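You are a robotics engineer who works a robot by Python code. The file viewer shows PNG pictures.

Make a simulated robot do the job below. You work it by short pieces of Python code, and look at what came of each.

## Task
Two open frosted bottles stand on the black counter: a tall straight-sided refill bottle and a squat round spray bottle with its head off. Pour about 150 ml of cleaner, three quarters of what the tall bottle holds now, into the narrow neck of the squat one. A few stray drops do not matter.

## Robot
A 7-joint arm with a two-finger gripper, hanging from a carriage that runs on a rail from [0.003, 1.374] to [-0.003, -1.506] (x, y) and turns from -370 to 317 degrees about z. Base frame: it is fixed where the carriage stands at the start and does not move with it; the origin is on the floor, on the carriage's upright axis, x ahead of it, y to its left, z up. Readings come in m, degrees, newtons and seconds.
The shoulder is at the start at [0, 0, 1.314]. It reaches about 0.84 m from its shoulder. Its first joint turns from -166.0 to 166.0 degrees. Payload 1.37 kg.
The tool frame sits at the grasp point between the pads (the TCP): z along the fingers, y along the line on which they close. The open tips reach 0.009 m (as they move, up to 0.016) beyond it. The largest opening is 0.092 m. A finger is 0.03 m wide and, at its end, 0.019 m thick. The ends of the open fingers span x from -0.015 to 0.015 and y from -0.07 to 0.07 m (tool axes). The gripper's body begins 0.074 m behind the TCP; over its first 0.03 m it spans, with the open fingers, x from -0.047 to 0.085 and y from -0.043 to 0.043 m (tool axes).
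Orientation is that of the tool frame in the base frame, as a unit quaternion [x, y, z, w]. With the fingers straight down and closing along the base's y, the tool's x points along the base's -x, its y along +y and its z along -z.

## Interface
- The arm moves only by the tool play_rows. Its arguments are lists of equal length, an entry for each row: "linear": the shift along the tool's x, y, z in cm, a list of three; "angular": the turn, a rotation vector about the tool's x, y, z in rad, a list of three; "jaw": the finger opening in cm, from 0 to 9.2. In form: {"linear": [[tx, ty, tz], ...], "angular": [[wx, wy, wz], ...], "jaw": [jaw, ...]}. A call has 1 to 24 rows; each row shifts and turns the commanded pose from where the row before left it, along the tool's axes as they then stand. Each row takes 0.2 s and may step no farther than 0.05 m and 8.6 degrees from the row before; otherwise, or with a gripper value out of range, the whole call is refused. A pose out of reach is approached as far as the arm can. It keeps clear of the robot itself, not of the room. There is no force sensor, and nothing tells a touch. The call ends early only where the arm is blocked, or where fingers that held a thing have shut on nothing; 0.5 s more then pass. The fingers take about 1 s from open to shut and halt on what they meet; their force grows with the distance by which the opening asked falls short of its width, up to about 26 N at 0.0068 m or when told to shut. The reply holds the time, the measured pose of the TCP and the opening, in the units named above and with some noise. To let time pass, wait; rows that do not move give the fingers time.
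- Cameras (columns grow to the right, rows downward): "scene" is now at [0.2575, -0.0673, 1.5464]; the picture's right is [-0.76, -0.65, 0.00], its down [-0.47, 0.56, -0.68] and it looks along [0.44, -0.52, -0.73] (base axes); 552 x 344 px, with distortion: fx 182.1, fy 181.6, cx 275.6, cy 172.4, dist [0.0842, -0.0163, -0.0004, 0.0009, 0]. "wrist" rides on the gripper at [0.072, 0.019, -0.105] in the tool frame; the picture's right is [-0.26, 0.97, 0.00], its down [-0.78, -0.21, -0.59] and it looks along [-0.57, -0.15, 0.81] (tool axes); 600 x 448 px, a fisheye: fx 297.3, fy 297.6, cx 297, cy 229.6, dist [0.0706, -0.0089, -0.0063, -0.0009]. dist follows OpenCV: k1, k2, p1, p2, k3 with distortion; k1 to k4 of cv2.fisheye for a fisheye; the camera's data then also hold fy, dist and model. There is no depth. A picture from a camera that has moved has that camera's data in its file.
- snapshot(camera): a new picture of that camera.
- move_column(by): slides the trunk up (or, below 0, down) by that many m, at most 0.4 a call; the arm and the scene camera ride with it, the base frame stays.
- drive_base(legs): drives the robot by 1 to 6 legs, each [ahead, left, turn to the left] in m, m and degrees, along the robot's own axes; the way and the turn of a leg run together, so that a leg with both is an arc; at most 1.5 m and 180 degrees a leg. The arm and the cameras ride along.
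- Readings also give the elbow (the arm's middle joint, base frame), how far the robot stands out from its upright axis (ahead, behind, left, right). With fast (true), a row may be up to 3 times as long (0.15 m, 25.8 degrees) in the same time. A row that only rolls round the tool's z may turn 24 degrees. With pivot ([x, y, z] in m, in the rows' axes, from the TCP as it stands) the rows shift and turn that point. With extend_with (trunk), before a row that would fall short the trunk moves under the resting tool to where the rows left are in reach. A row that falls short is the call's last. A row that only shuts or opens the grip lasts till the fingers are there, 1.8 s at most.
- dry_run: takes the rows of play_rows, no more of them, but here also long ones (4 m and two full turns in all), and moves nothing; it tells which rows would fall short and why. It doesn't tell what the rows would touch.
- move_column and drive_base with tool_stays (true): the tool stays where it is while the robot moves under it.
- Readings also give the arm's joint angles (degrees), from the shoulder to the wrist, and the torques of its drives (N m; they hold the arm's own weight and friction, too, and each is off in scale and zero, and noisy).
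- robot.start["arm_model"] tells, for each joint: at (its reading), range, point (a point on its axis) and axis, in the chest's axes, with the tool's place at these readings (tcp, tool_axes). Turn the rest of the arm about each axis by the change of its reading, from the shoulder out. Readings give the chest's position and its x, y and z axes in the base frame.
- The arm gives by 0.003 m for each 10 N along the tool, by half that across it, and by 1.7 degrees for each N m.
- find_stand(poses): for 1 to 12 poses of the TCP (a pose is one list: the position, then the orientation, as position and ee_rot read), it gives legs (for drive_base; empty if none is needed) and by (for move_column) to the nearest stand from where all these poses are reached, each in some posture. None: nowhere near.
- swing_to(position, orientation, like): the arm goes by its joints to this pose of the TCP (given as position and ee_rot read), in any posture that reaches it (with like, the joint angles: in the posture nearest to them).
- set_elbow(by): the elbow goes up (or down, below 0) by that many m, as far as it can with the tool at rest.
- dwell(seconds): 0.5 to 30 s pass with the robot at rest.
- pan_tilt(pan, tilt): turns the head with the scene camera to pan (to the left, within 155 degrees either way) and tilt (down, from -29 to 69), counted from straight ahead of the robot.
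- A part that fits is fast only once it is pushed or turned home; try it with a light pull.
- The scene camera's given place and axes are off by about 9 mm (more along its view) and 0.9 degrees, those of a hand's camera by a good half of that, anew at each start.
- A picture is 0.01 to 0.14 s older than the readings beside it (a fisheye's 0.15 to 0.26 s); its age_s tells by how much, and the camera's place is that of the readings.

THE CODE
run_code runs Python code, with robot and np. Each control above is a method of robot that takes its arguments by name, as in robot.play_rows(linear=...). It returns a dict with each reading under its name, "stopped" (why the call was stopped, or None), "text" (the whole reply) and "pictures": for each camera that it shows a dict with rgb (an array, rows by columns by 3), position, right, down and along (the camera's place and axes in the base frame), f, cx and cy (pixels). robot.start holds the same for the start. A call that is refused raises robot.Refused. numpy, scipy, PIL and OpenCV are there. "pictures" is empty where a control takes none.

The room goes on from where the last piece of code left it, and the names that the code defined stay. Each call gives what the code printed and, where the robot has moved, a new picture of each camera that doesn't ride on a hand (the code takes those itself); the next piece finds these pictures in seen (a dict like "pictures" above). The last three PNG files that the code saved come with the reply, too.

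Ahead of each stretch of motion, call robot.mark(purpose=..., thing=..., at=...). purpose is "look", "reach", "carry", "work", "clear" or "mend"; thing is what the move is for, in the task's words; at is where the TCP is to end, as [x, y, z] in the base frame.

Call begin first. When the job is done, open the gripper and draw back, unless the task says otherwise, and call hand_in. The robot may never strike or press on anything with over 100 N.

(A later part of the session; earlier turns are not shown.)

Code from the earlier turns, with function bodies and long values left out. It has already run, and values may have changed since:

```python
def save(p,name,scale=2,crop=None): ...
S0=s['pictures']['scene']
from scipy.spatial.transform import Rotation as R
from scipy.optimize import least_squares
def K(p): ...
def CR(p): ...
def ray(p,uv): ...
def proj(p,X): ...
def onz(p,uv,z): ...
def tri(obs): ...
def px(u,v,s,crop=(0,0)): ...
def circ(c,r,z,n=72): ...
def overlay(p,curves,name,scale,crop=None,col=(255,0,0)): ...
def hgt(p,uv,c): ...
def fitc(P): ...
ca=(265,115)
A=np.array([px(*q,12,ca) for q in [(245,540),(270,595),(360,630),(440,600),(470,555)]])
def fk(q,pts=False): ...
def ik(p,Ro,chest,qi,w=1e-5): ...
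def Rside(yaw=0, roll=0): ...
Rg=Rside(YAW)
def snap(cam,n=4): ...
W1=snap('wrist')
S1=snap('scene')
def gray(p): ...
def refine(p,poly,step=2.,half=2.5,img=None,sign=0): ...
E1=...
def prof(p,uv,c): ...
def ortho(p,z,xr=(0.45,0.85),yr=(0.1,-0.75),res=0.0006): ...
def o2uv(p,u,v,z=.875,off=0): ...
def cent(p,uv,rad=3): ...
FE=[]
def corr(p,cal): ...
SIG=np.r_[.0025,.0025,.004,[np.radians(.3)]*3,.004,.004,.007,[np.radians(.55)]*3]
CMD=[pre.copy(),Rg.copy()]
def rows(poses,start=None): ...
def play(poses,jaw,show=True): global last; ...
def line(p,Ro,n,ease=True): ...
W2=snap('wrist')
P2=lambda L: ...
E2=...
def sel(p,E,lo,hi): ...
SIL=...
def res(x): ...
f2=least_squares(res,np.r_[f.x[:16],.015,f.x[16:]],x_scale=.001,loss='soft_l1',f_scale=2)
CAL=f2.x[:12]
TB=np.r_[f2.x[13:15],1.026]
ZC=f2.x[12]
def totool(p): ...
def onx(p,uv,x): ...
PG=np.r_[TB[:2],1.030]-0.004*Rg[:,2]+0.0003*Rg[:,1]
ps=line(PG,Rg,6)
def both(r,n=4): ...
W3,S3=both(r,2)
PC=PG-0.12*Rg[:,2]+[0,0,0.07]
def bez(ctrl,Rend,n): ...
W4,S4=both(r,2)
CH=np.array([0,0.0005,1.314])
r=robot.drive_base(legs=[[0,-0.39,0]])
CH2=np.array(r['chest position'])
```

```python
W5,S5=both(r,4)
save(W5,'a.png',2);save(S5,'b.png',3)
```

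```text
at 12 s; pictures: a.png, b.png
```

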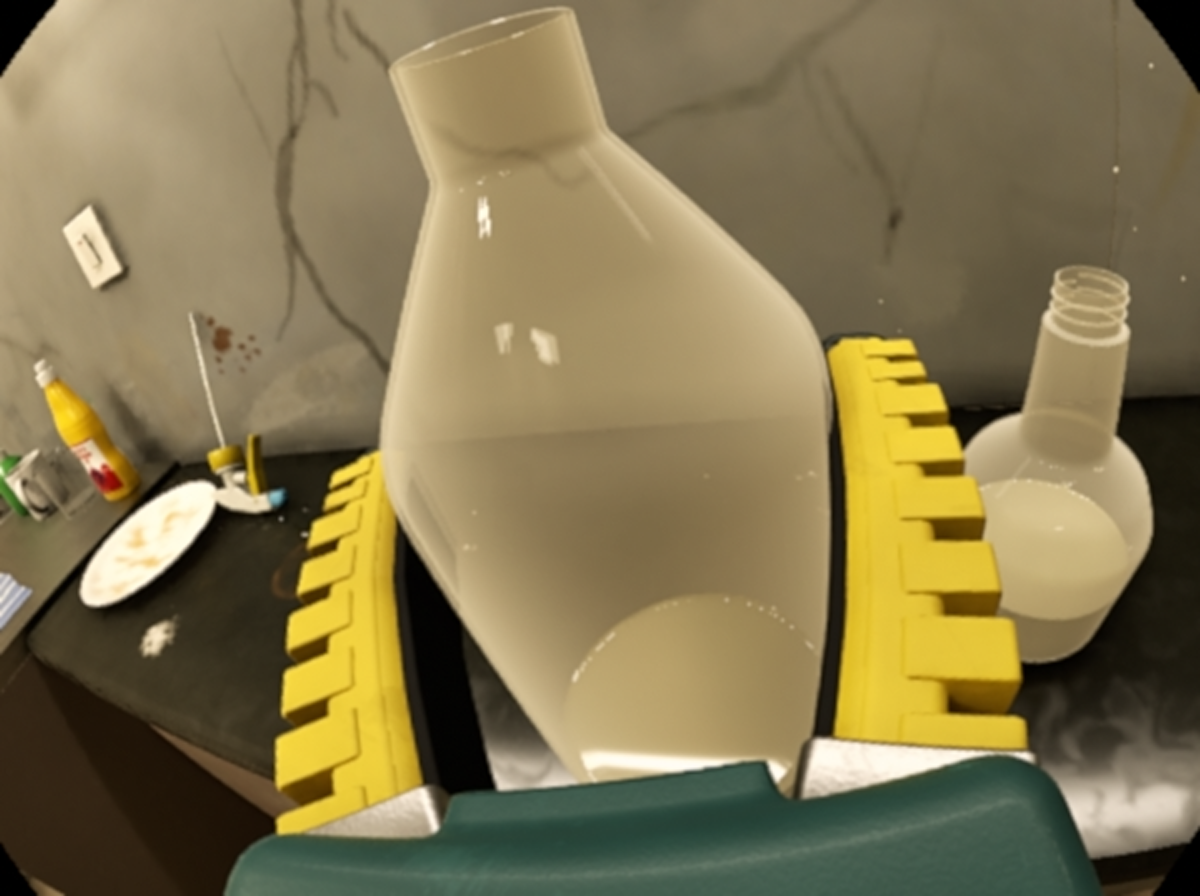

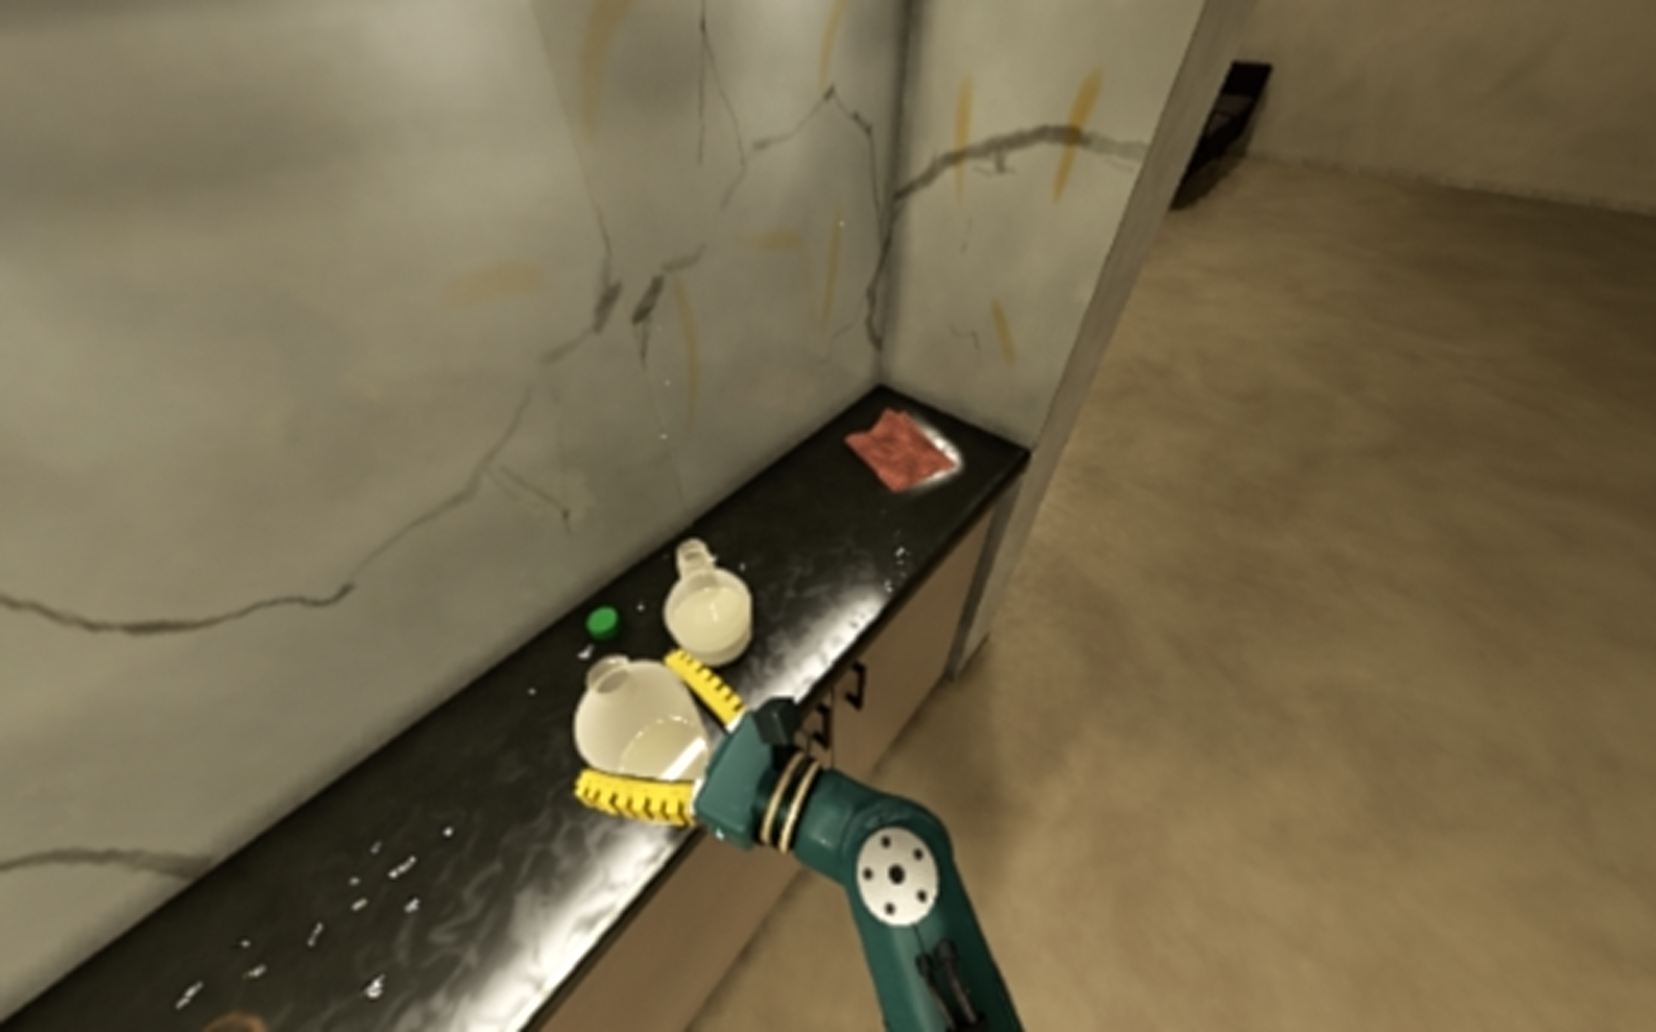

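```python
W5,S5=both(r,10)
save(W5,'a.png',14,(510,120,580,190));save(W5,'b.png',8,(470,195,590,340));save(S5,'c.png',16,(210,170,265,230))
```

```text
at 12 s; pictures: a.png, b.png, c.png
```

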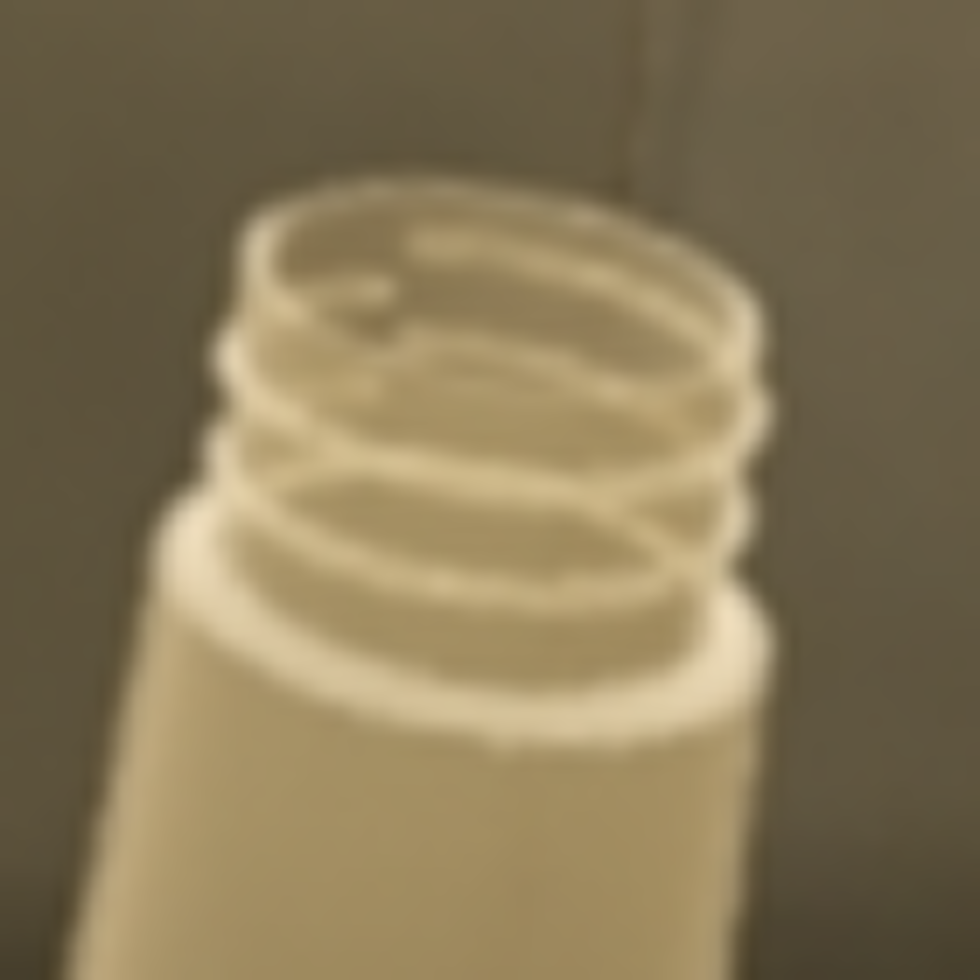

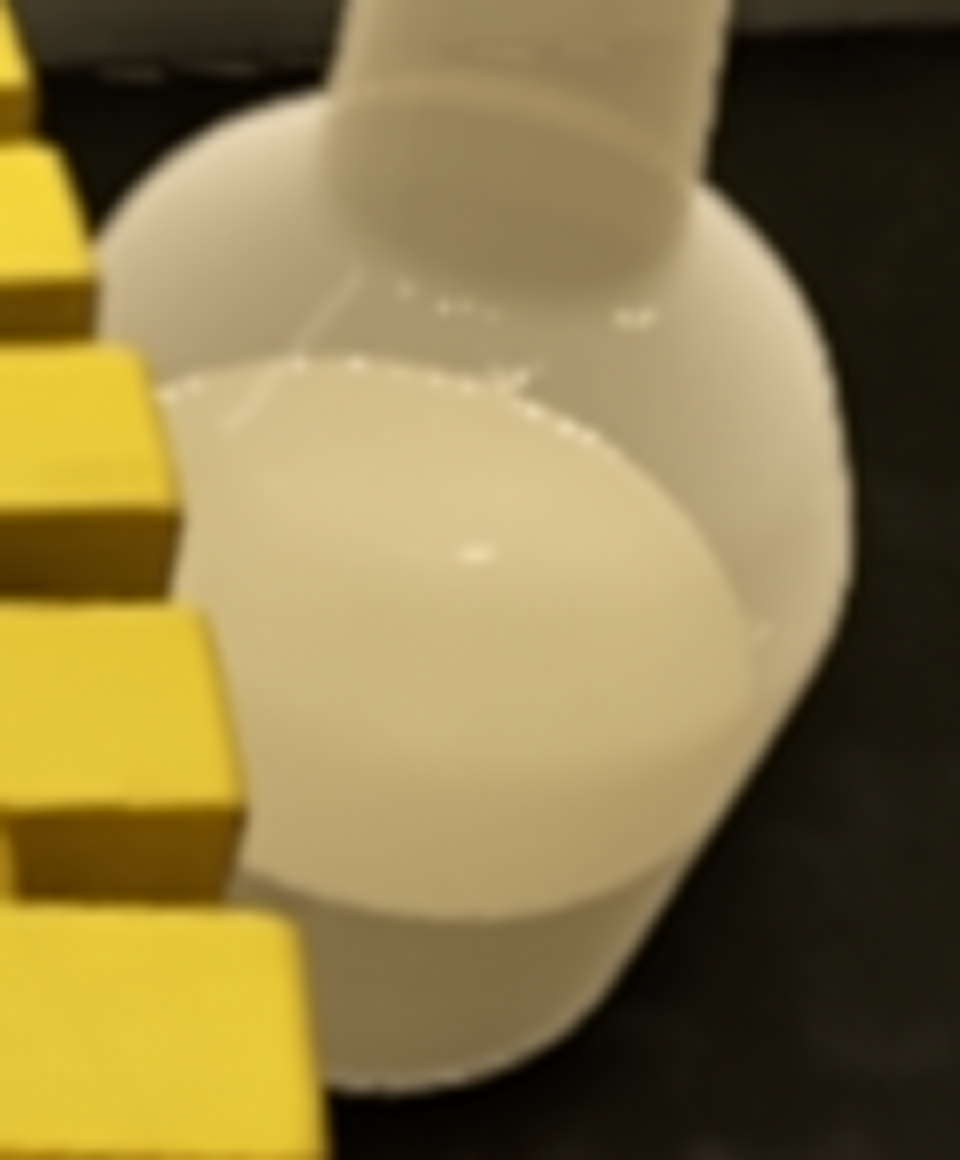

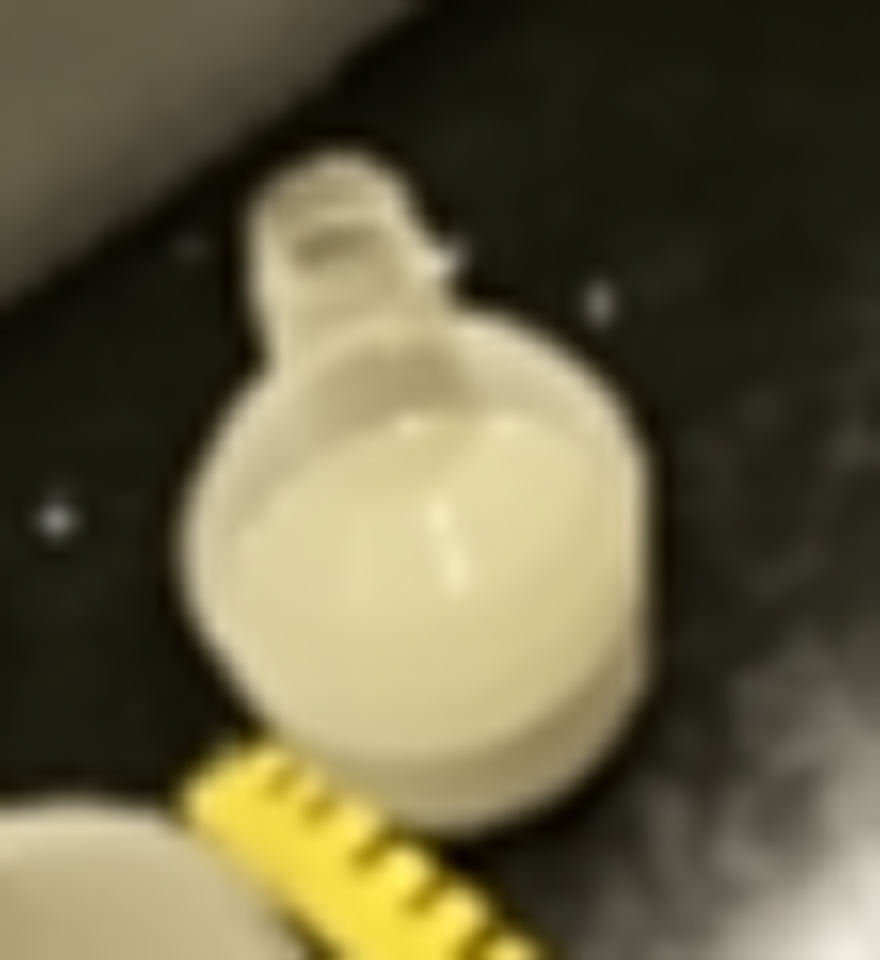

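```python
c5=(510,120);c6=(470,195);c7=(210,170)
mo=[(W5,px(502,288,14,c5)),(S5,px(328,212,16,c7)),(S0,px(388,198,12,ca))]
print(tri(mo),tri([(corr(p,CAL),u) for p,u in mo]))
N0=len(FE)
FE2=list(FE)
FE2.append(dict(obs=mo,plane=None,sig=.5))
FE2.append(dict(obs=[(W5,cent(W5,px(1116,169,2),2.5)),(S5,cent(S5,px(663,436,3),2))],plane=None,sig=.4))
FE2.append(dict(obs=[(W5,cent(W5,px(1151,65,2),2.5)),(S5,cent(S5,px(668,382,3),2))],plane=None,sig=.4))
FE2.append(dict(obs=[(W5,px(895,217,2)),(S5,px(567,515,3)),(S0,px(778,380,3))],plane=None,sig=.7))
FE2.append(dict(obs=[(S5,px(602,620,3)),(S0,px(795,470,3))],plane=None,sig=.4))
FE2.append(dict(obs=[(S5,cent(S5,px(842,224,3),2)),(S1,cent(S1,px(856,229,3),2))],plane=None,sig=.4))
FE2.append(dict(obs=[(S5,px(1030,453,3)),(S0,px(1114,359,3))],plane=0,sig=.7))
def add(i,p,uv): FE2[i]=dict(FE2[i],obs=FE2[i]['obs']+[(p,uv)])
add(3,S5,cent(S5,px(411,906,3),3));add(4,S5,cent(S5,px(448,831,3),2));add(5,S5,cent(S5,px(532,691,3),2));add(6,S5,px(958,465,3));add(7,S5,px(846,440,3))
add(10,W5,px(192,313,2));add(10,W3,px(399,150,2));add(10,W4,px(480,219,2));add(0,W5,cent(W5,px(158,638,2),13))
add(3,W4,cent(W4,px(1037,588,2),5));add(4,W4,cent(W4,px(1094,536,2),4))
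QB=refine(W5,[px(*q,8,c6) for q in [(340,1095),(420,1097),(500,1075),(560,1040),(595,1008)]])
QR=refine(W5,[px(*q,8,c6) for q in [(620,975),(700,860),(830,660),(852,570),(845,450),(815,315),(770,235),(715,185)]])
QQ=np.r_[refine(W5,[px(*q,8,c6) for q in [(260,875),(360,908),(480,920),(580,903),(660,868)]]),refine(W5,[px(*q,8,c6) for q in [(745,630),(700,530),(630,460)]]),refine(W5,[px(*q,8,c6) for q in [(220,370),(280,360)]])]
QN=np.r_[refine(W5,[px(*q,14,c5) for q in [(150,600),(65,970)]]),refine(W5,[px(*q,14,c5) for q in [(768,700),(730,970)]])]
def corr2(p,cal,bo):
    q=corr(p,cal)
    if p is W5 or p is S5:
        Rz=R.from_euler('z',bo[2]).as_matrix();q['position']=CH2+Rz@(q['position']-CH2)+[bo[0],bo[1],0]
        for k in('right','down','along'):q[k]=Rz@q[k]
    return q
def res(x):
    cal=x[:12];zc=x[12];cx,cy,rr,rn=x[13:17];bo=x[17:20];rq=x[20];X=x[21:].reshape(-1,3);o=[cal/SIG,bo/[.004,.004,.008]]
    for f,Xi in zip(FE2,X):
        for p,uv in f['obs']: o.append((proj(corr2(p,cal,bo),Xi)-uv)/(f['sig']+(.6 if p['model']=='fisheye' else 0)))
        if f['plane'] is not None:o.append([(Xi[2]-zc-f['plane'])/.001])
    for p,E,k in SIL: o.append((prof(corr(p,cal),E,(cx,cy))[:,1]-(rr,rn)[k])/.001)
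    for p,E in((W1,E1),(W2,E2)):
        P=onz(corr(p,cal),E['B'][::4],zc+.001);o.append((np.hypot(P[:,0]-cx,P[:,1]-cy)-rr)/.002)
    o.append((X[11,:2]-[cx,cy])/.0005)
    w=corr2(W5,cal,bo);P=onz(w,QB[::3],zc+.001);o.append((np.linalg.norm(P[:,:2]-X[N0,:2],axis=1)-rq)/.002)
    o.append((prof(w,QR[:20:3],X[N0])[:,1]-rq)/.001)
    return np.concatenate(o)
x0=np.r_[f2.x[:17],0,0,0,.05,np.concatenate([tri(f['obs'])[0] for f in FE2])]
f3=least_squares(res,x0,x_scale=.001,loss='soft_l1',f_scale=2,max_nfev=25);sd=np.sqrt(np.diag(np.linalg.inv(f3.jac.T@f3.jac)))
print(f3.cost,len(f3.fun),f3.x[:21],sd[:21]);CAL3=f3.x[:12];MO=f3.x[21:].reshape(-1,3)[N0];print('mouth',MO,sd[21:].reshape(-1,3)[N0])
w5=corr2(W5,CAL3,f3.x[17:20]);print(totool(corr(W4,CAL3))['position'])
print(prof(w5,QR,MO)[::3].T);print(prof(w5,QN,MO)[::3].T)
g=least_squares(lambda x:np.linalg.norm(onz(w5,QQ,x[0])[:,:2]-MO[:2],axis=1)-x[1],[.94,.048]);print('liq',g.x,g.x[0]-f3.x[12],g.fun.std())
print(fitc(onz(w5,[px(*q,14,c5) for q in [(243,255),(280,205),(400,175),(560,195),(700,255),(762,320)]],MO[2])))
```

```text
(array([ 0.6347, -0.6595,  1.0697]), [array([-10.7,  -2.4]), array([ 2. , -1.9]), array([0.5, 1. ])]) (array([ 0.617 , -0.6501,  1.0791]), [array([-1.4,  0.5]), array([0.4, 0.2]), array([-0.1, -0.3])])
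59.719080613274095 259 [-0.0077 -0.0032  0.0052  0.0053  0.004   0.0001  0.002  -0.0017  0.0037 -0.0089  0.0101  0.0164  0.9002  0.6105 -0.0851  0.0438  0.0148 -0.0021 -0.0008
  0.0032  0.0497] [0.0027 0.0018 0.0039 0.0033 0.0019 0.0019 0.0033 0.003  0.0044 0.0034 0.0038 0.0034 0.0033 0.0037 0.0024 0.0003 0.0003 0.0013 0.0026 0.0028 0.0012]
mouth [ 0.619  -0.6515  1.0777] [0.0043 0.0033 0.0033]
[ 0.0724  0.0131 -0.0986]
[[0.8963 0.9056 0.9145 0.923  0.9315 0.9397 0.9476 0.9552 0.9621 0.9689 0.9752 0.9807 0.9859 0.9908 0.9956 1.     1.0038 1.007  1.0095 1.0118]
 [0.0476 0.0484 0.0492 0.0499 0.0507 0.0516 0.0524 0.0533 0.0537 0.0535 0.0525 0.0505 0.0483 0.0458 0.0431 0.04   0.0365 0.0326 0.0285 0.0242]]
[[1.055  1.0497 1.0443 1.0387 1.0331 1.0546 1.0495 1.0443]
 [0.0188 0.0192 0.0194 0.0197 0.0204 0.0187 0.0191 0.0197]]
liq [0.9374 0.0498] 0.03719181353558065 0.00017975815076395234
(array([ 0.6214, -0.6525,  0.015 ]), np.float64(0.0004269230567521126))
at 12 s; pictures: none, as the robot has not moved
```

```python
CAL=CAL3;ZC=f3.x[12];TB3=np.r_[f3.x[13:15],0]
a=np.concatenate([prof(corr(W2,CAL),E2[k],TB3) for k in 'LR']);a[:,0]-=ZC
hs=np.arange(.144,.197,.002)
pr=np.mean([np.interp(hs,*(lambda a:(a[np.argsort(a[:,0]),0]-ZC,a[np.argsort(a[:,0]),1]))(prof(corr(W2,CAL),E2[k],TB3))) for k in 'LR'],0)
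print(np.c_[hs,pr].T)
for p,E in((W1,E1),(W2,E2)):
    w=corr(p,CAL);d=ray(w,E['T']);o=w['position'];zr=prof(w,E['T'],TB3);sl=d[:,2]/np.hypot(d[:,0],d[:,1])
    print('top',(zr[:,0]-np.abs(sl)*np.sqrt(np.clip(.0148**2-zr[:,1]**2,0,None))).mean()-ZC)
save(W5,'a.png',8,(180,0,320,110))
```

```text
[[0.144  0.146  0.148  0.15   0.152  0.154  0.156  0.158  0.16   0.162  0.164  0.166  0.168  0.17   0.172  0.174  0.176  0.178  0.18   0.182  0.184  0.186
  0.188  0.19   0.192  0.194  0.196 ]
 [0.0434 0.0434 0.0432 0.0429 0.0426 0.0419 0.0411 0.04   0.0388 0.0374 0.0359 0.0345 0.0331 0.0317 0.0303 0.0289 0.0275 0.0262 0.0248 0.0233 0.0221 0.0205
  0.0191 0.0178 0.0163 0.015  0.0148]]
top 0.21640776903808367
top 0.2139510841025336
at 12 s; pictures: a.png
```

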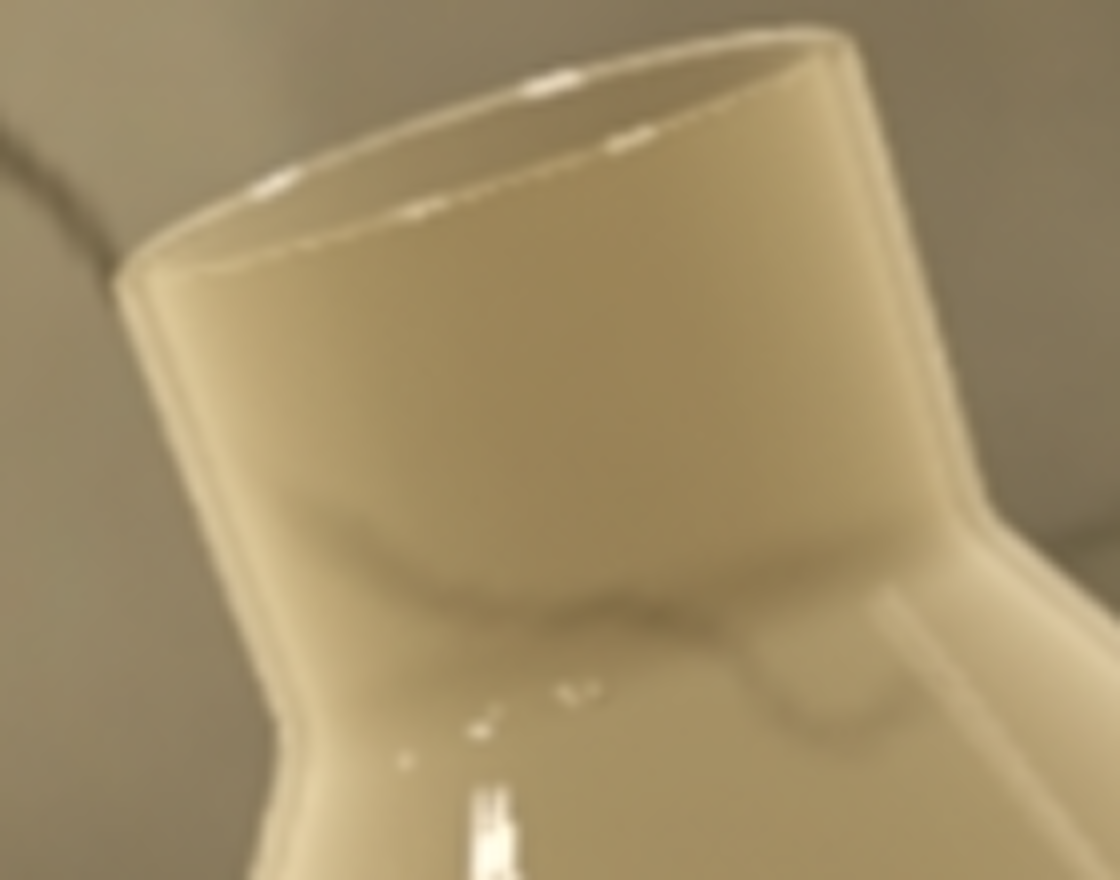

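```python
HT=0.2142
PH=np.r_[0,0.14,hs,HT];PRr=np.r_[.0437,.0437,pr+.0001,.0149]
def rout(h):return np.interp(h,PH,PRr)
c8=(180,0)
HL=[[px(*q,8,c8) for q in [(118,310),(272,705)]],P2([(429,200),(410,280),(392,365),(383,415)]),P2([(480,642),(570,773)]),
    [px(*q,8,c8) for q in [(862,60),(985,490)]],P2([(618,138),(700,205),(780,280),(808,315)])]
HTP=[px(*q,8,c8) for q in [(150,232),(240,182),(400,122),(500,88),(620,53),(720,30),(800,23)]]
def axes_b(x):
    Rb=R.from_rotvec([0,x[3],x[4]]).as_matrix();return Rb  # column 0 = bottle axis
def sil_res(cam,uv,x):
    Rb=axes_b(x);o=(cam['position']-x[:3])@Rb;d=ray(cam,uv)@Rb
    t=np.linspace(.06,.24,721);X=o+d[:,None,:]*t[None,:,None]
    return (np.hypot(X[...,1],X[...,2])-rout(X[...,0]+HT)).min(1)
def fit_inhand(p,x0):
    E=np.concatenate([refine(p,l,step=4,half=2) for l in HL]);T=refine(p,HTP,step=4,half=1.2)
    def rs(x):
        Rb=axes_b(x);o=(WT['position']-x[:3])@Rb;d=ray(WT,T)@Rb
        t=np.linspace(.06,.11,1001);X=o+d[:,None,:]*t[None,:,None];rr=np.hypot(X[...,1],X[...,2])
        i=np.argmax(rr<np.maximum(.0147,rr.min(1)[:,None]+1e-5),1)
        return np.r_[sil_res(WT,E,x),X[np.arange(len(i)),i,0]]*1000
    g=least_squares(rs,x0,diff_step=None,x_scale=.001,loss='soft_l1',f_scale=.2);return g.x,g.fun.std()
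WT=totool(corr(W4,CAL))
XB,e=fit_inhand(W5,[.083,-.002,.004,0,0]);print(XB,np.degrees(XB[3:]),e)
print(fit_inhand(W3,XB),fit_inhand(W4,XB))
hh=np.arange(.0025,HT,.0002)
def vol(theta,lev,wall=.0011):
    # lev: height of the liquid plane above the mouth centre; theta: tilt from upright
    th=np.radians(theta);ri=rout(hh)-wall;d=np.clip((lev-(hh-HT)*np.cos(th))/np.sin(th)/ri,-1,1)
    return (ri**2*(np.arccos(-d)+d*np.sqrt(1-d*d))).sum()*.0002*1e6
print('upright',np.pi*4.26**2*(3.72-.25))
for th in [80,85,88,90,92,94,96,98,100,102,104,106,108,110,112,115,120]:
    t=np.radians(th);l1=-.0138*np.sin(t);l2=max(l1,l1-.020*np.cos(t))
    print(th,round(vol(th,l1)),round(vol(th,l1+.002)),'| neck sill',round(vol(th,l2)),round(vol(th,l2+.002)))
```

```text
[ 0.0836 -0.0012  0.0017 -0.0024 -0.0095] [-0.1378 -0.5452] 0.12212575493268141
(array([ 0.0836, -0.0012,  0.0017, -0.0043, -0.0098]), np.float64(0.09751081320395635)) (array([ 0.0836, -0.0011,  0.0018, -0.0046, -0.0098]), np.float64(0.09578770906267026))
upright 197.83291293579285
80 599 629 | neck sill 599 629
85 438 469 | neck sill 438 469
88 342 372 | neck sill 342 372
90 280 309 | neck sill 280 309
92 221 248 | neck sill 230 258
94 165 191 | neck sill 183 210
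96 115 138 | neck sill 139 164
98 74 93 | neck sill 102 124
100 47 61 | neck sill 73 92
102 30 41 | neck sill 55 69
104 19 27 | neck sill 41 54
106 11 17 | neck sill 32 42
108 6 10 | neck sill 24 34
110 3 6 | neck sill 19 27
112 1 2 | neck sill 14 21
115 0 0 | neck sill 9 15
120 0 0 | neck sill 4 9
at 12 s; pictures: none, as the robot has not moved
```

```python
Rz=R.from_euler('z',0.0046).as_matrix()
CMD=[CH2+Rz@(PC-CH),Rz@Rg];print(CMD[0],r['position'])
LIP=XB[:3]+axes_b(XB)@[0,-.0149,0];print(LIP)
PY=-8
DIR=np.array([-np.sin(np.radians(PY)),np.cos(np.radians(PY)),0]);FWD=np.array([DIR[1],-DIR[0],0]);UP=np.array([0,0,1.])
def pose_lip(lip,tilt):
    Ro=Rside(PY,-tilt);return (np.array(lip)-Ro@LIP,Ro)
lip0=MO+.022*UP-.020*DIR
pe,Re=pose_lip(lip0,80)
ps=bez([[.44,-.68,1.115],[.48,-.76,1.11],pe],Re,24)
SQH=np.array([0,.062,.075,.09,.104,.112,.118,.16,.161,.178]);SQR=np.array([.048,.054,.0525,.046,.0365,.025,.022,.019,.016,.016])
SQP=np.concatenate([circ(MO,np.interp(h,SQH,SQR),ZC+h,36) for h in np.linspace(0,.178,46)])
from scipy.spatial import cKDTree
tree=cKDTree(SQP)
tt=np.linspace(0,2*np.pi,40)
BP=np.concatenate([np.c_[np.full(40,h-HT),rout(h)*np.cos(tt),rout(h)*np.sin(tt)] for h in np.linspace(0,HT,55)])+XB[:3]
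def box(x,y,z):return np.array(np.meshgrid(np.linspace(*x,8),np.linspace(*y,12),np.linspace(*z,8))).reshape(3,-1).T
HP=np.r_[BP,box((-.016,.016),(-.07,.07),(-.074,.016)),box((-.047,.1),(-.05,.05),(-.14,-.074))]
def clr(ps):return np.array([tree.query(HP@b.T+a)[0].min() for a,b in ps])
print(pe,clr(ps))
print(clr([pose_lip(MO+.004*UP-.004*DIR,t) for t in (85,90,95,100,105)]))
lin,ang=rows(ps);print(robot.dry_run(linear=lin,angular=ang,jaw=[0]*24)['text'])
lin,ang=rows([ps[11],ps[-1],pose_lip(MO+.004*UP-.004*DIR,91),pose_lip(MO+.004*UP-.004*DIR,106)]);print(robot.dry_run(linear=lin,angular=ang,jaw=[0]*4)['text'])
```

```text
[ 0.4911 -0.499   1.1004] [0.4915, -0.4974, 1.0999]
[ 0.0835 -0.0161  0.0017]
[ 0.6028 -0.7552  1.101 ] [0.1    0.0933 0.0842 0.0733 0.0631 0.0553 0.0512 0.0526 0.0589 0.0693 0.081  0.0868 0.0835 0.0788 0.0738 0.0684 0.0629 0.0563 0.0468 0.0369 0.0297 0.0251
 0.0226 0.0219]
[0.0025 0.0035 0.0045 0.0055 0.0066]
every row is in reach
every row is in reach
at 12 s; pictures: scene
```

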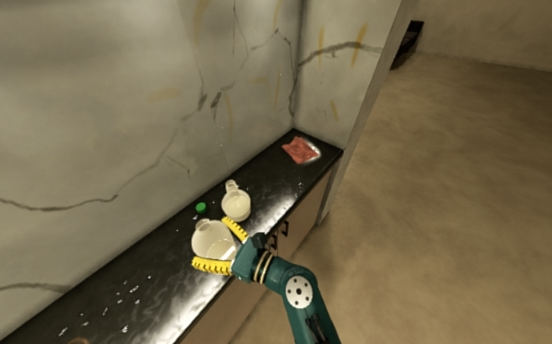

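```python
ps=bez([[.465,-.66,1.112],[.50,-.755,1.11],pe],Re,24);print(clr(ps))
assert clr(ps).min()>.02
robot.mark(purpose='carry',thing='tall refill bottle to the neck of the squat spray bottle',at=pe.tolist())
r=play(ps,0)
```

```text
[0.1    0.0932 0.0836 0.0718 0.0596 0.0487 0.0411 0.0387 0.0419 0.0505 0.0623 0.0683 0.0658 0.0624 0.0593 0.0563 0.0527 0.0495 0.0434 0.0351 0.029  0.0249
 0.0226 0.0219]
time: 17.6
position: [0.6032, -0.7562, 1.1007]
ee_rot: [0.573, 0.415, 0.509, 0.49]
width: 0.0821
joint angles: [39.7, 20.0, 43.8, 38.8, 70.6, -33.6, 33.1]
joint torques: [-0.17, 18.97, 16.31, 9.4, 0.33, 0.83, -0.14]
elbow: [0.1582, -0.5163, 1.1268]
joints allow a turn about the tool's z of: [160.0, -220.0]
trunk travel left (down, up): [-0.353, 0.307]
robot x, y, heading: [0.0021, -0.3834, 0.5]
stands out: [0.62, 0.094, 0.094, 0.411]
chest position: [-0.0008, -0.384, 1.3117]
chest axes: [[1.0, 0.0046, 0.0], [-0.0046, 1.0, 0.0], [0.0, 0.0, 1.0]]
head pan, tilt: [-49.5, 46.9]
err [ 0.0004 -0.001  -0.0003] [0.1846 0.0535 0.0037] []
at 18 s; pictures: scene
```

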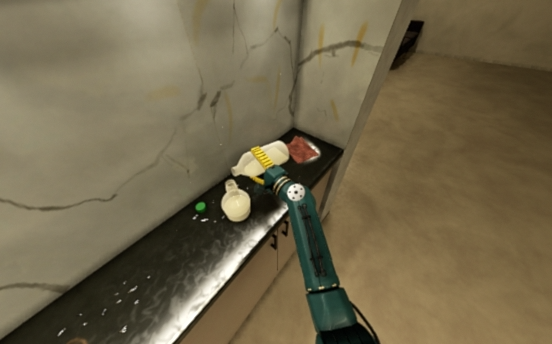

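```python
W6,S6=both(r,6)
overlay(corr(W6,CAL),[circ(MO,.0148,MO[2]),circ(MO,.0185,MO[2]-.017),circ(MO,.0498,.9374)],'a.png',2);save(S6,'b.png',8,(190,130,340,260))
```

```text
at 18 s; pictures: a.png, b.png
```

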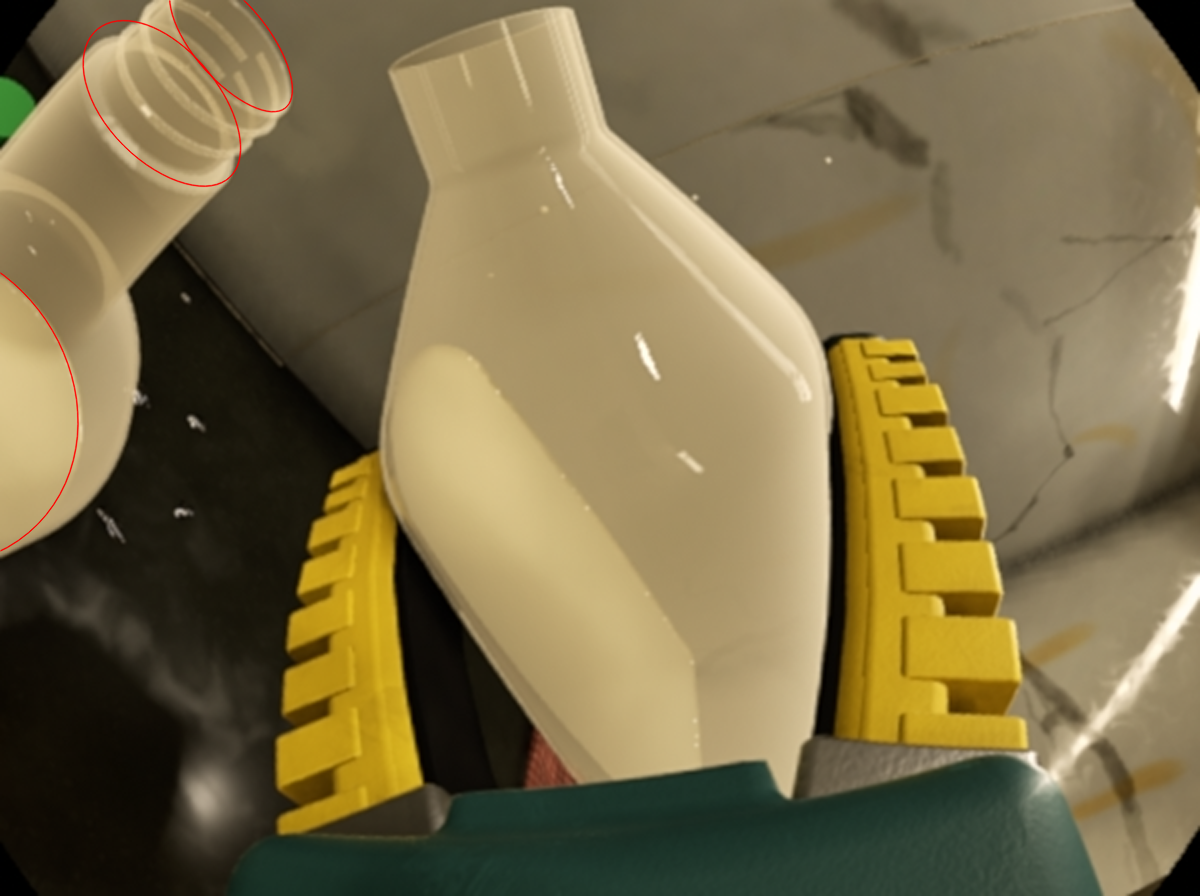

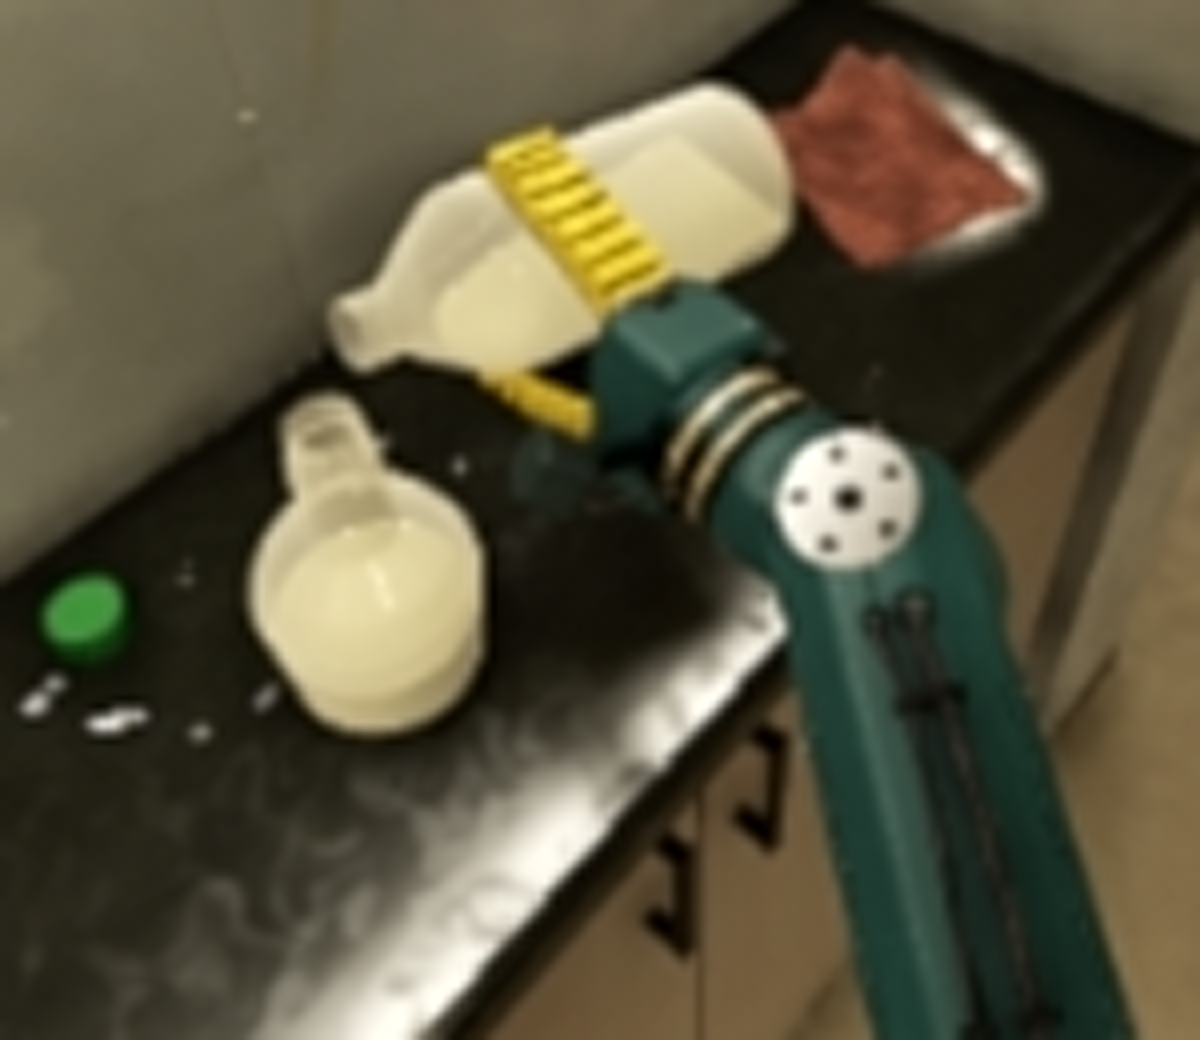

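```python
print(fit_inhand(W6,XB))
def liq_outline(p,V=None,lev=None,xb=None):
    xb=XB if xb is None else xb
    w=corr(p,CAL);Rt=CR(w)@CR(WT).T;tc=w['position']-Rt@WT['position']
    m=tc+Rt@xb[:3];ax=Rt@axes_b(xb)[:,0];th=np.arccos(ax[2])
    if lev is None:
        from scipy.optimize import brentq
        lev=brentq(lambda l:vol(np.degrees(th),l)-V,-.3,.1)
    u=(UP-ax*ax[2]);u/=np.linalg.norm(u);v=np.cross(ax,u)
    ri=rout(hh)-.0011;d=(lev-(hh-HT)*np.cos(th))/np.sin(th);k=np.abs(d)<ri
    c=m+(hh[k]-HT)[:,None]*ax+d[k][:,None]*u;wv=np.sqrt(ri[k]**2-d[k]**2)[:,None]*v
    return np.r_[c+wv,(c-wv)[::-1],(c+wv)[:1]],np.degrees(th),lev
o,th,lev=liq_outline(W6,200);print(th,lev)
overlay(corr(W6,CAL),[o],'a.png',4,(170,140,430,400))
save(W6,'b.png',6,(0,0,180,170))
overlay(corr(S6,CAL),[o,circ(MO,.0148,MO[2]),circ(MO,.0498,.9374),BP[-40:]@W6['R'].T+W6['tcp']],'c.png',10,(210,130,310,230))
```

```text
(array([ 0.0836, -0.0012,  0.0017, -0.0032, -0.0095]), np.float64(0.08669539138718091))
80.42557544133196 -0.04140361246929202
at 18 s; pictures: a.png, b.png, c.png
```

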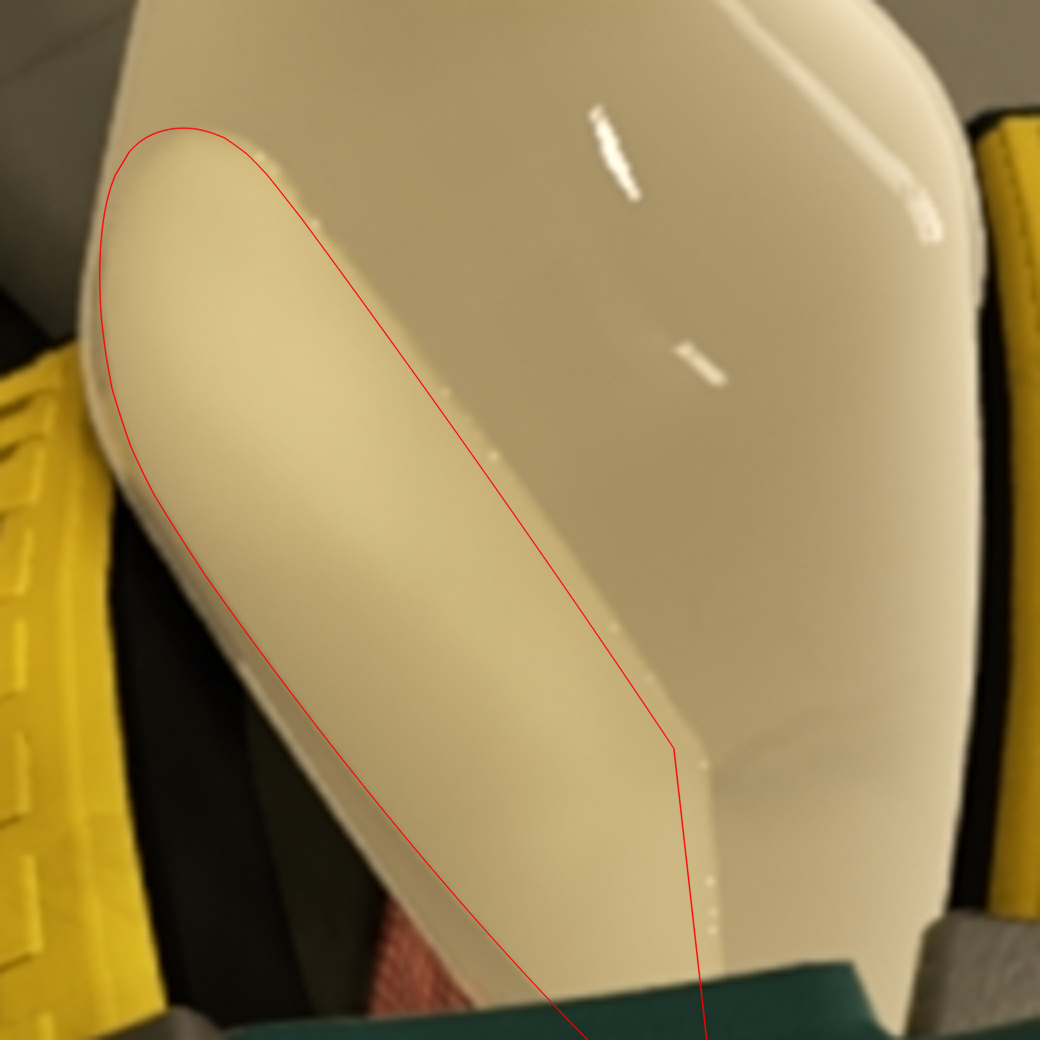

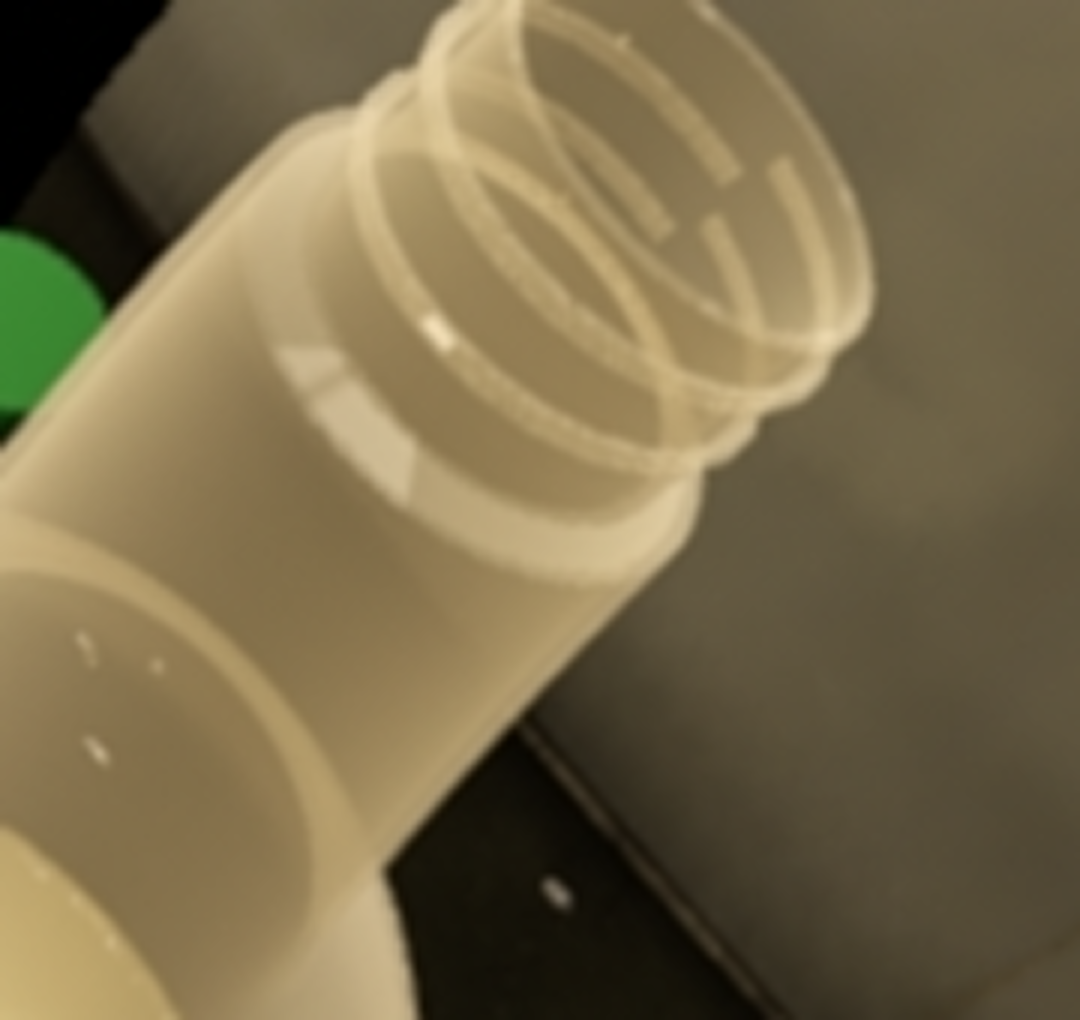

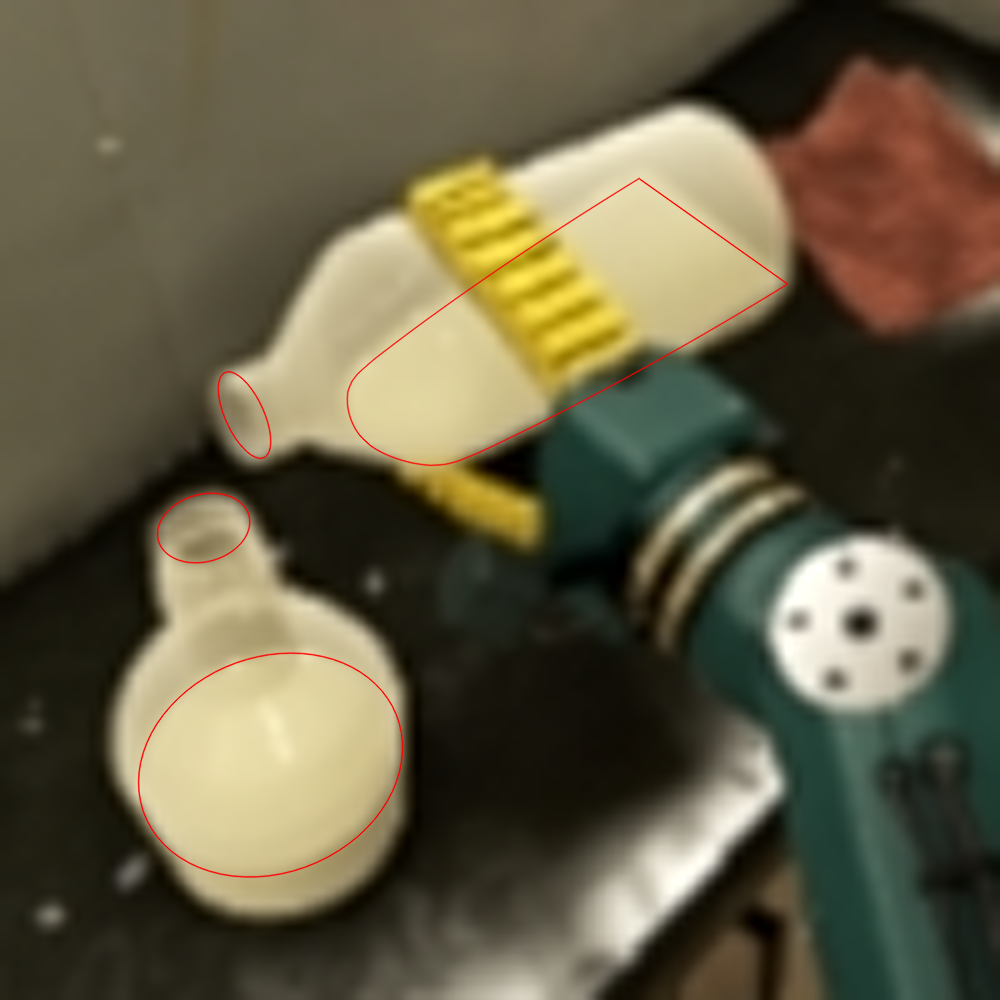

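```python
rim6=[px(*q,6) for q in [(706,8),(765,68),(815,135),(850,205),(868,275),(860,322),(815,340),(755,329),(700,299),(640,250),(580,180),(538,105),(516,40)]]
rim5=[px(*q,14,c5) for q in [(255,255),(285,217),(400,186),(560,207),(690,262),(748,320),(300,310)]]
w6=corr(W6,CAL);w5=corr(W5,CAL)
def rs(x):
    return np.concatenate([np.linalg.norm(onz(w,u,x[2])[:,:2]-x[:2],axis=1)-x[3] for w,u in((w6,rim6),(w5,rim5))])*1000
g=least_squares(rs,np.r_[MO,.0143],x_scale=.001);print(g.x,g.fun,MO)
for z in (1.075,1.077,1.079):print(z,fitc(onz(w6,rim6,z)),fitc(onz(w5,rim5,z)))
W6b,S6b=both(r,6)
overlay(corr(W6b,CAL),[liq_outline(W6b,200)[0]],'a.png',4,(170,140,430,400))
print(W6b['position']-W6['position'])
```

```text
[ 0.6172 -0.6524  1.0782  0.0144] [-2.0965 -2.2319 -1.8198 -1.424  -0.759  -0.2724 -0.3062  0.0714  0.286   0.4116  0.3344  0.0187 -0.0788  1.1133  1.9609  3.4507  2.4587  0.519  -0.8145
 -0.8216] [ 0.619  -0.6515  1.0777]
1.075 (array([ 0.6229, -0.6516,  0.0145]), np.float64(0.00027974389586902723)) (array([ 0.6279, -0.6565,  0.0146]), np.float64(0.0004002129458910188))
1.077 (array([ 0.6186, -0.6525,  0.0139]), np.float64(0.0002684817307902574)) (array([ 0.6232, -0.6541,  0.0143]), np.float64(0.0003921258339356481))
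1.079 (array([ 0.6143, -0.6533,  0.0134]), np.float64(0.00025721956570055535)) (array([ 0.6186, -0.6516,  0.014 ]), np.float64(0.00038403872201146425))
[0. 0. 0.]
at 18 s; pictures: a.png
```

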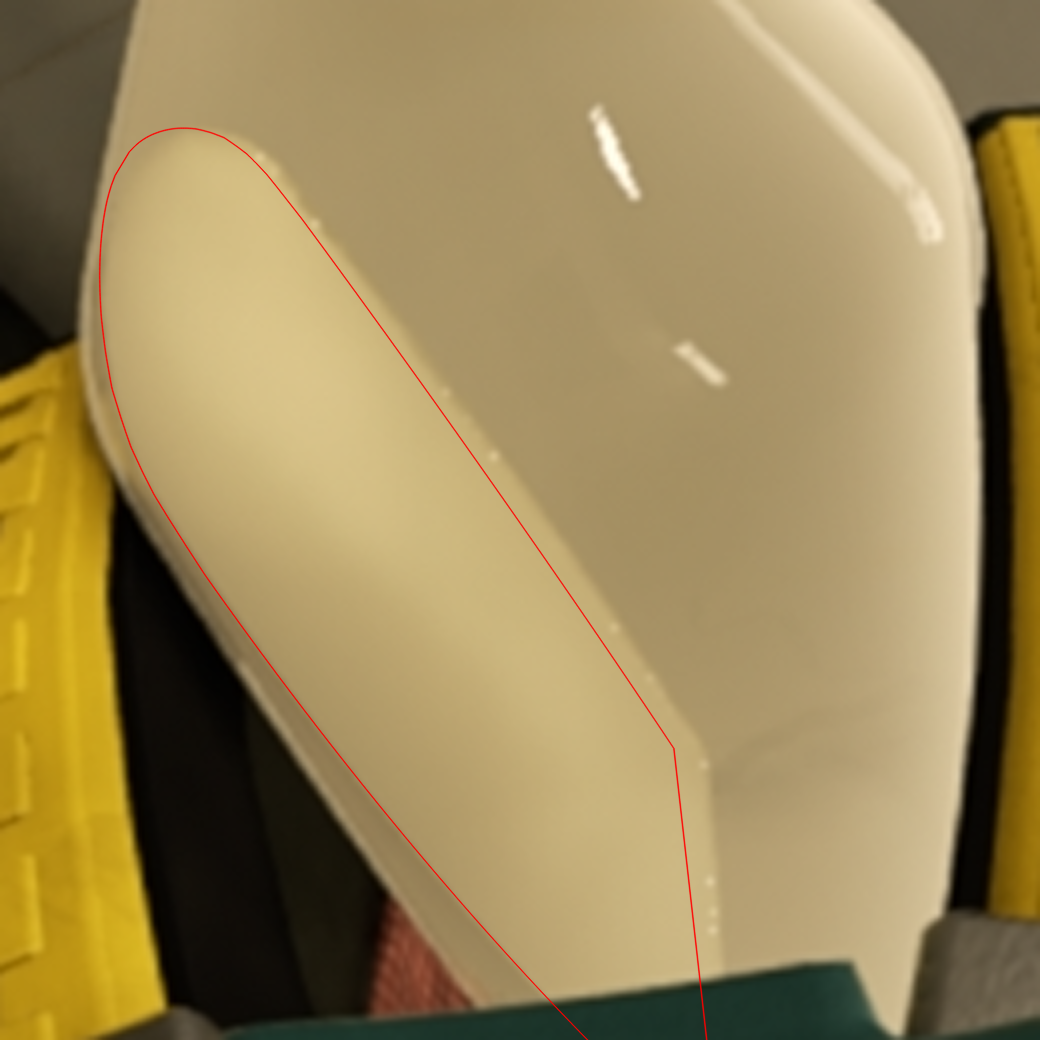

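```python
MO=np.array([0.619,-0.6525,1.077])
lip1=MO+.0052*UP-.0035*DIR
pe1,Re1=pose_lip(lip1,89)
ps=[]
for i in range(1,11):
    t=i/10;t=t*t*(3-2*t);ps.append(pose_lip(lip0+(lip1-lip0)*t,80+9*t))
print(clr(ps))
robot.mark(purpose='work',thing='pour cleaner from the tall refill bottle into the squat spray bottle',at=pose_lip(lip1,102)[0].tolist())
r=play(ps,0)
```

```text
[0.0213 0.0198 0.0177 0.0151 0.0124 0.0098 0.0074 0.0058 0.0043 0.0038]
time: 19.8
position: [0.6061, -0.7391, 1.0964]
ee_rot: [0.539, 0.458, 0.469, 0.529]
width: 0.0821
joint angles: [37.7, 17.1, 44.1, 42.1, 68.0, -32.0, 26.7]
joint torques: [0.3, 19.05, 16.06, 9.56, 0.26, 0.93, -0.05]
elbow: [0.1552, -0.504, 1.1147]
joints allow a turn about the tool's z of: [170.0, -210.0]
trunk travel left (down, up): [-0.353, 0.307]
robot x, y, heading: [0.0021, -0.3834, 0.5]
stands out: [0.621, 0.094, 0.094, 0.393]
chest position: [-0.0009, -0.3838, 1.3117]
chest axes: [[1.0, 0.0046, -0.0001], [-0.0046, 1.0, 0.0001], [0.0001, -0.0001, 1.0]]
head pan, tilt: [-49.5, 46.9]
err [ 0.0009 -0.0004 -0.0004] [ 0.2061 -0.0012 -0.0853] []
at 20 s; pictures: scene
```

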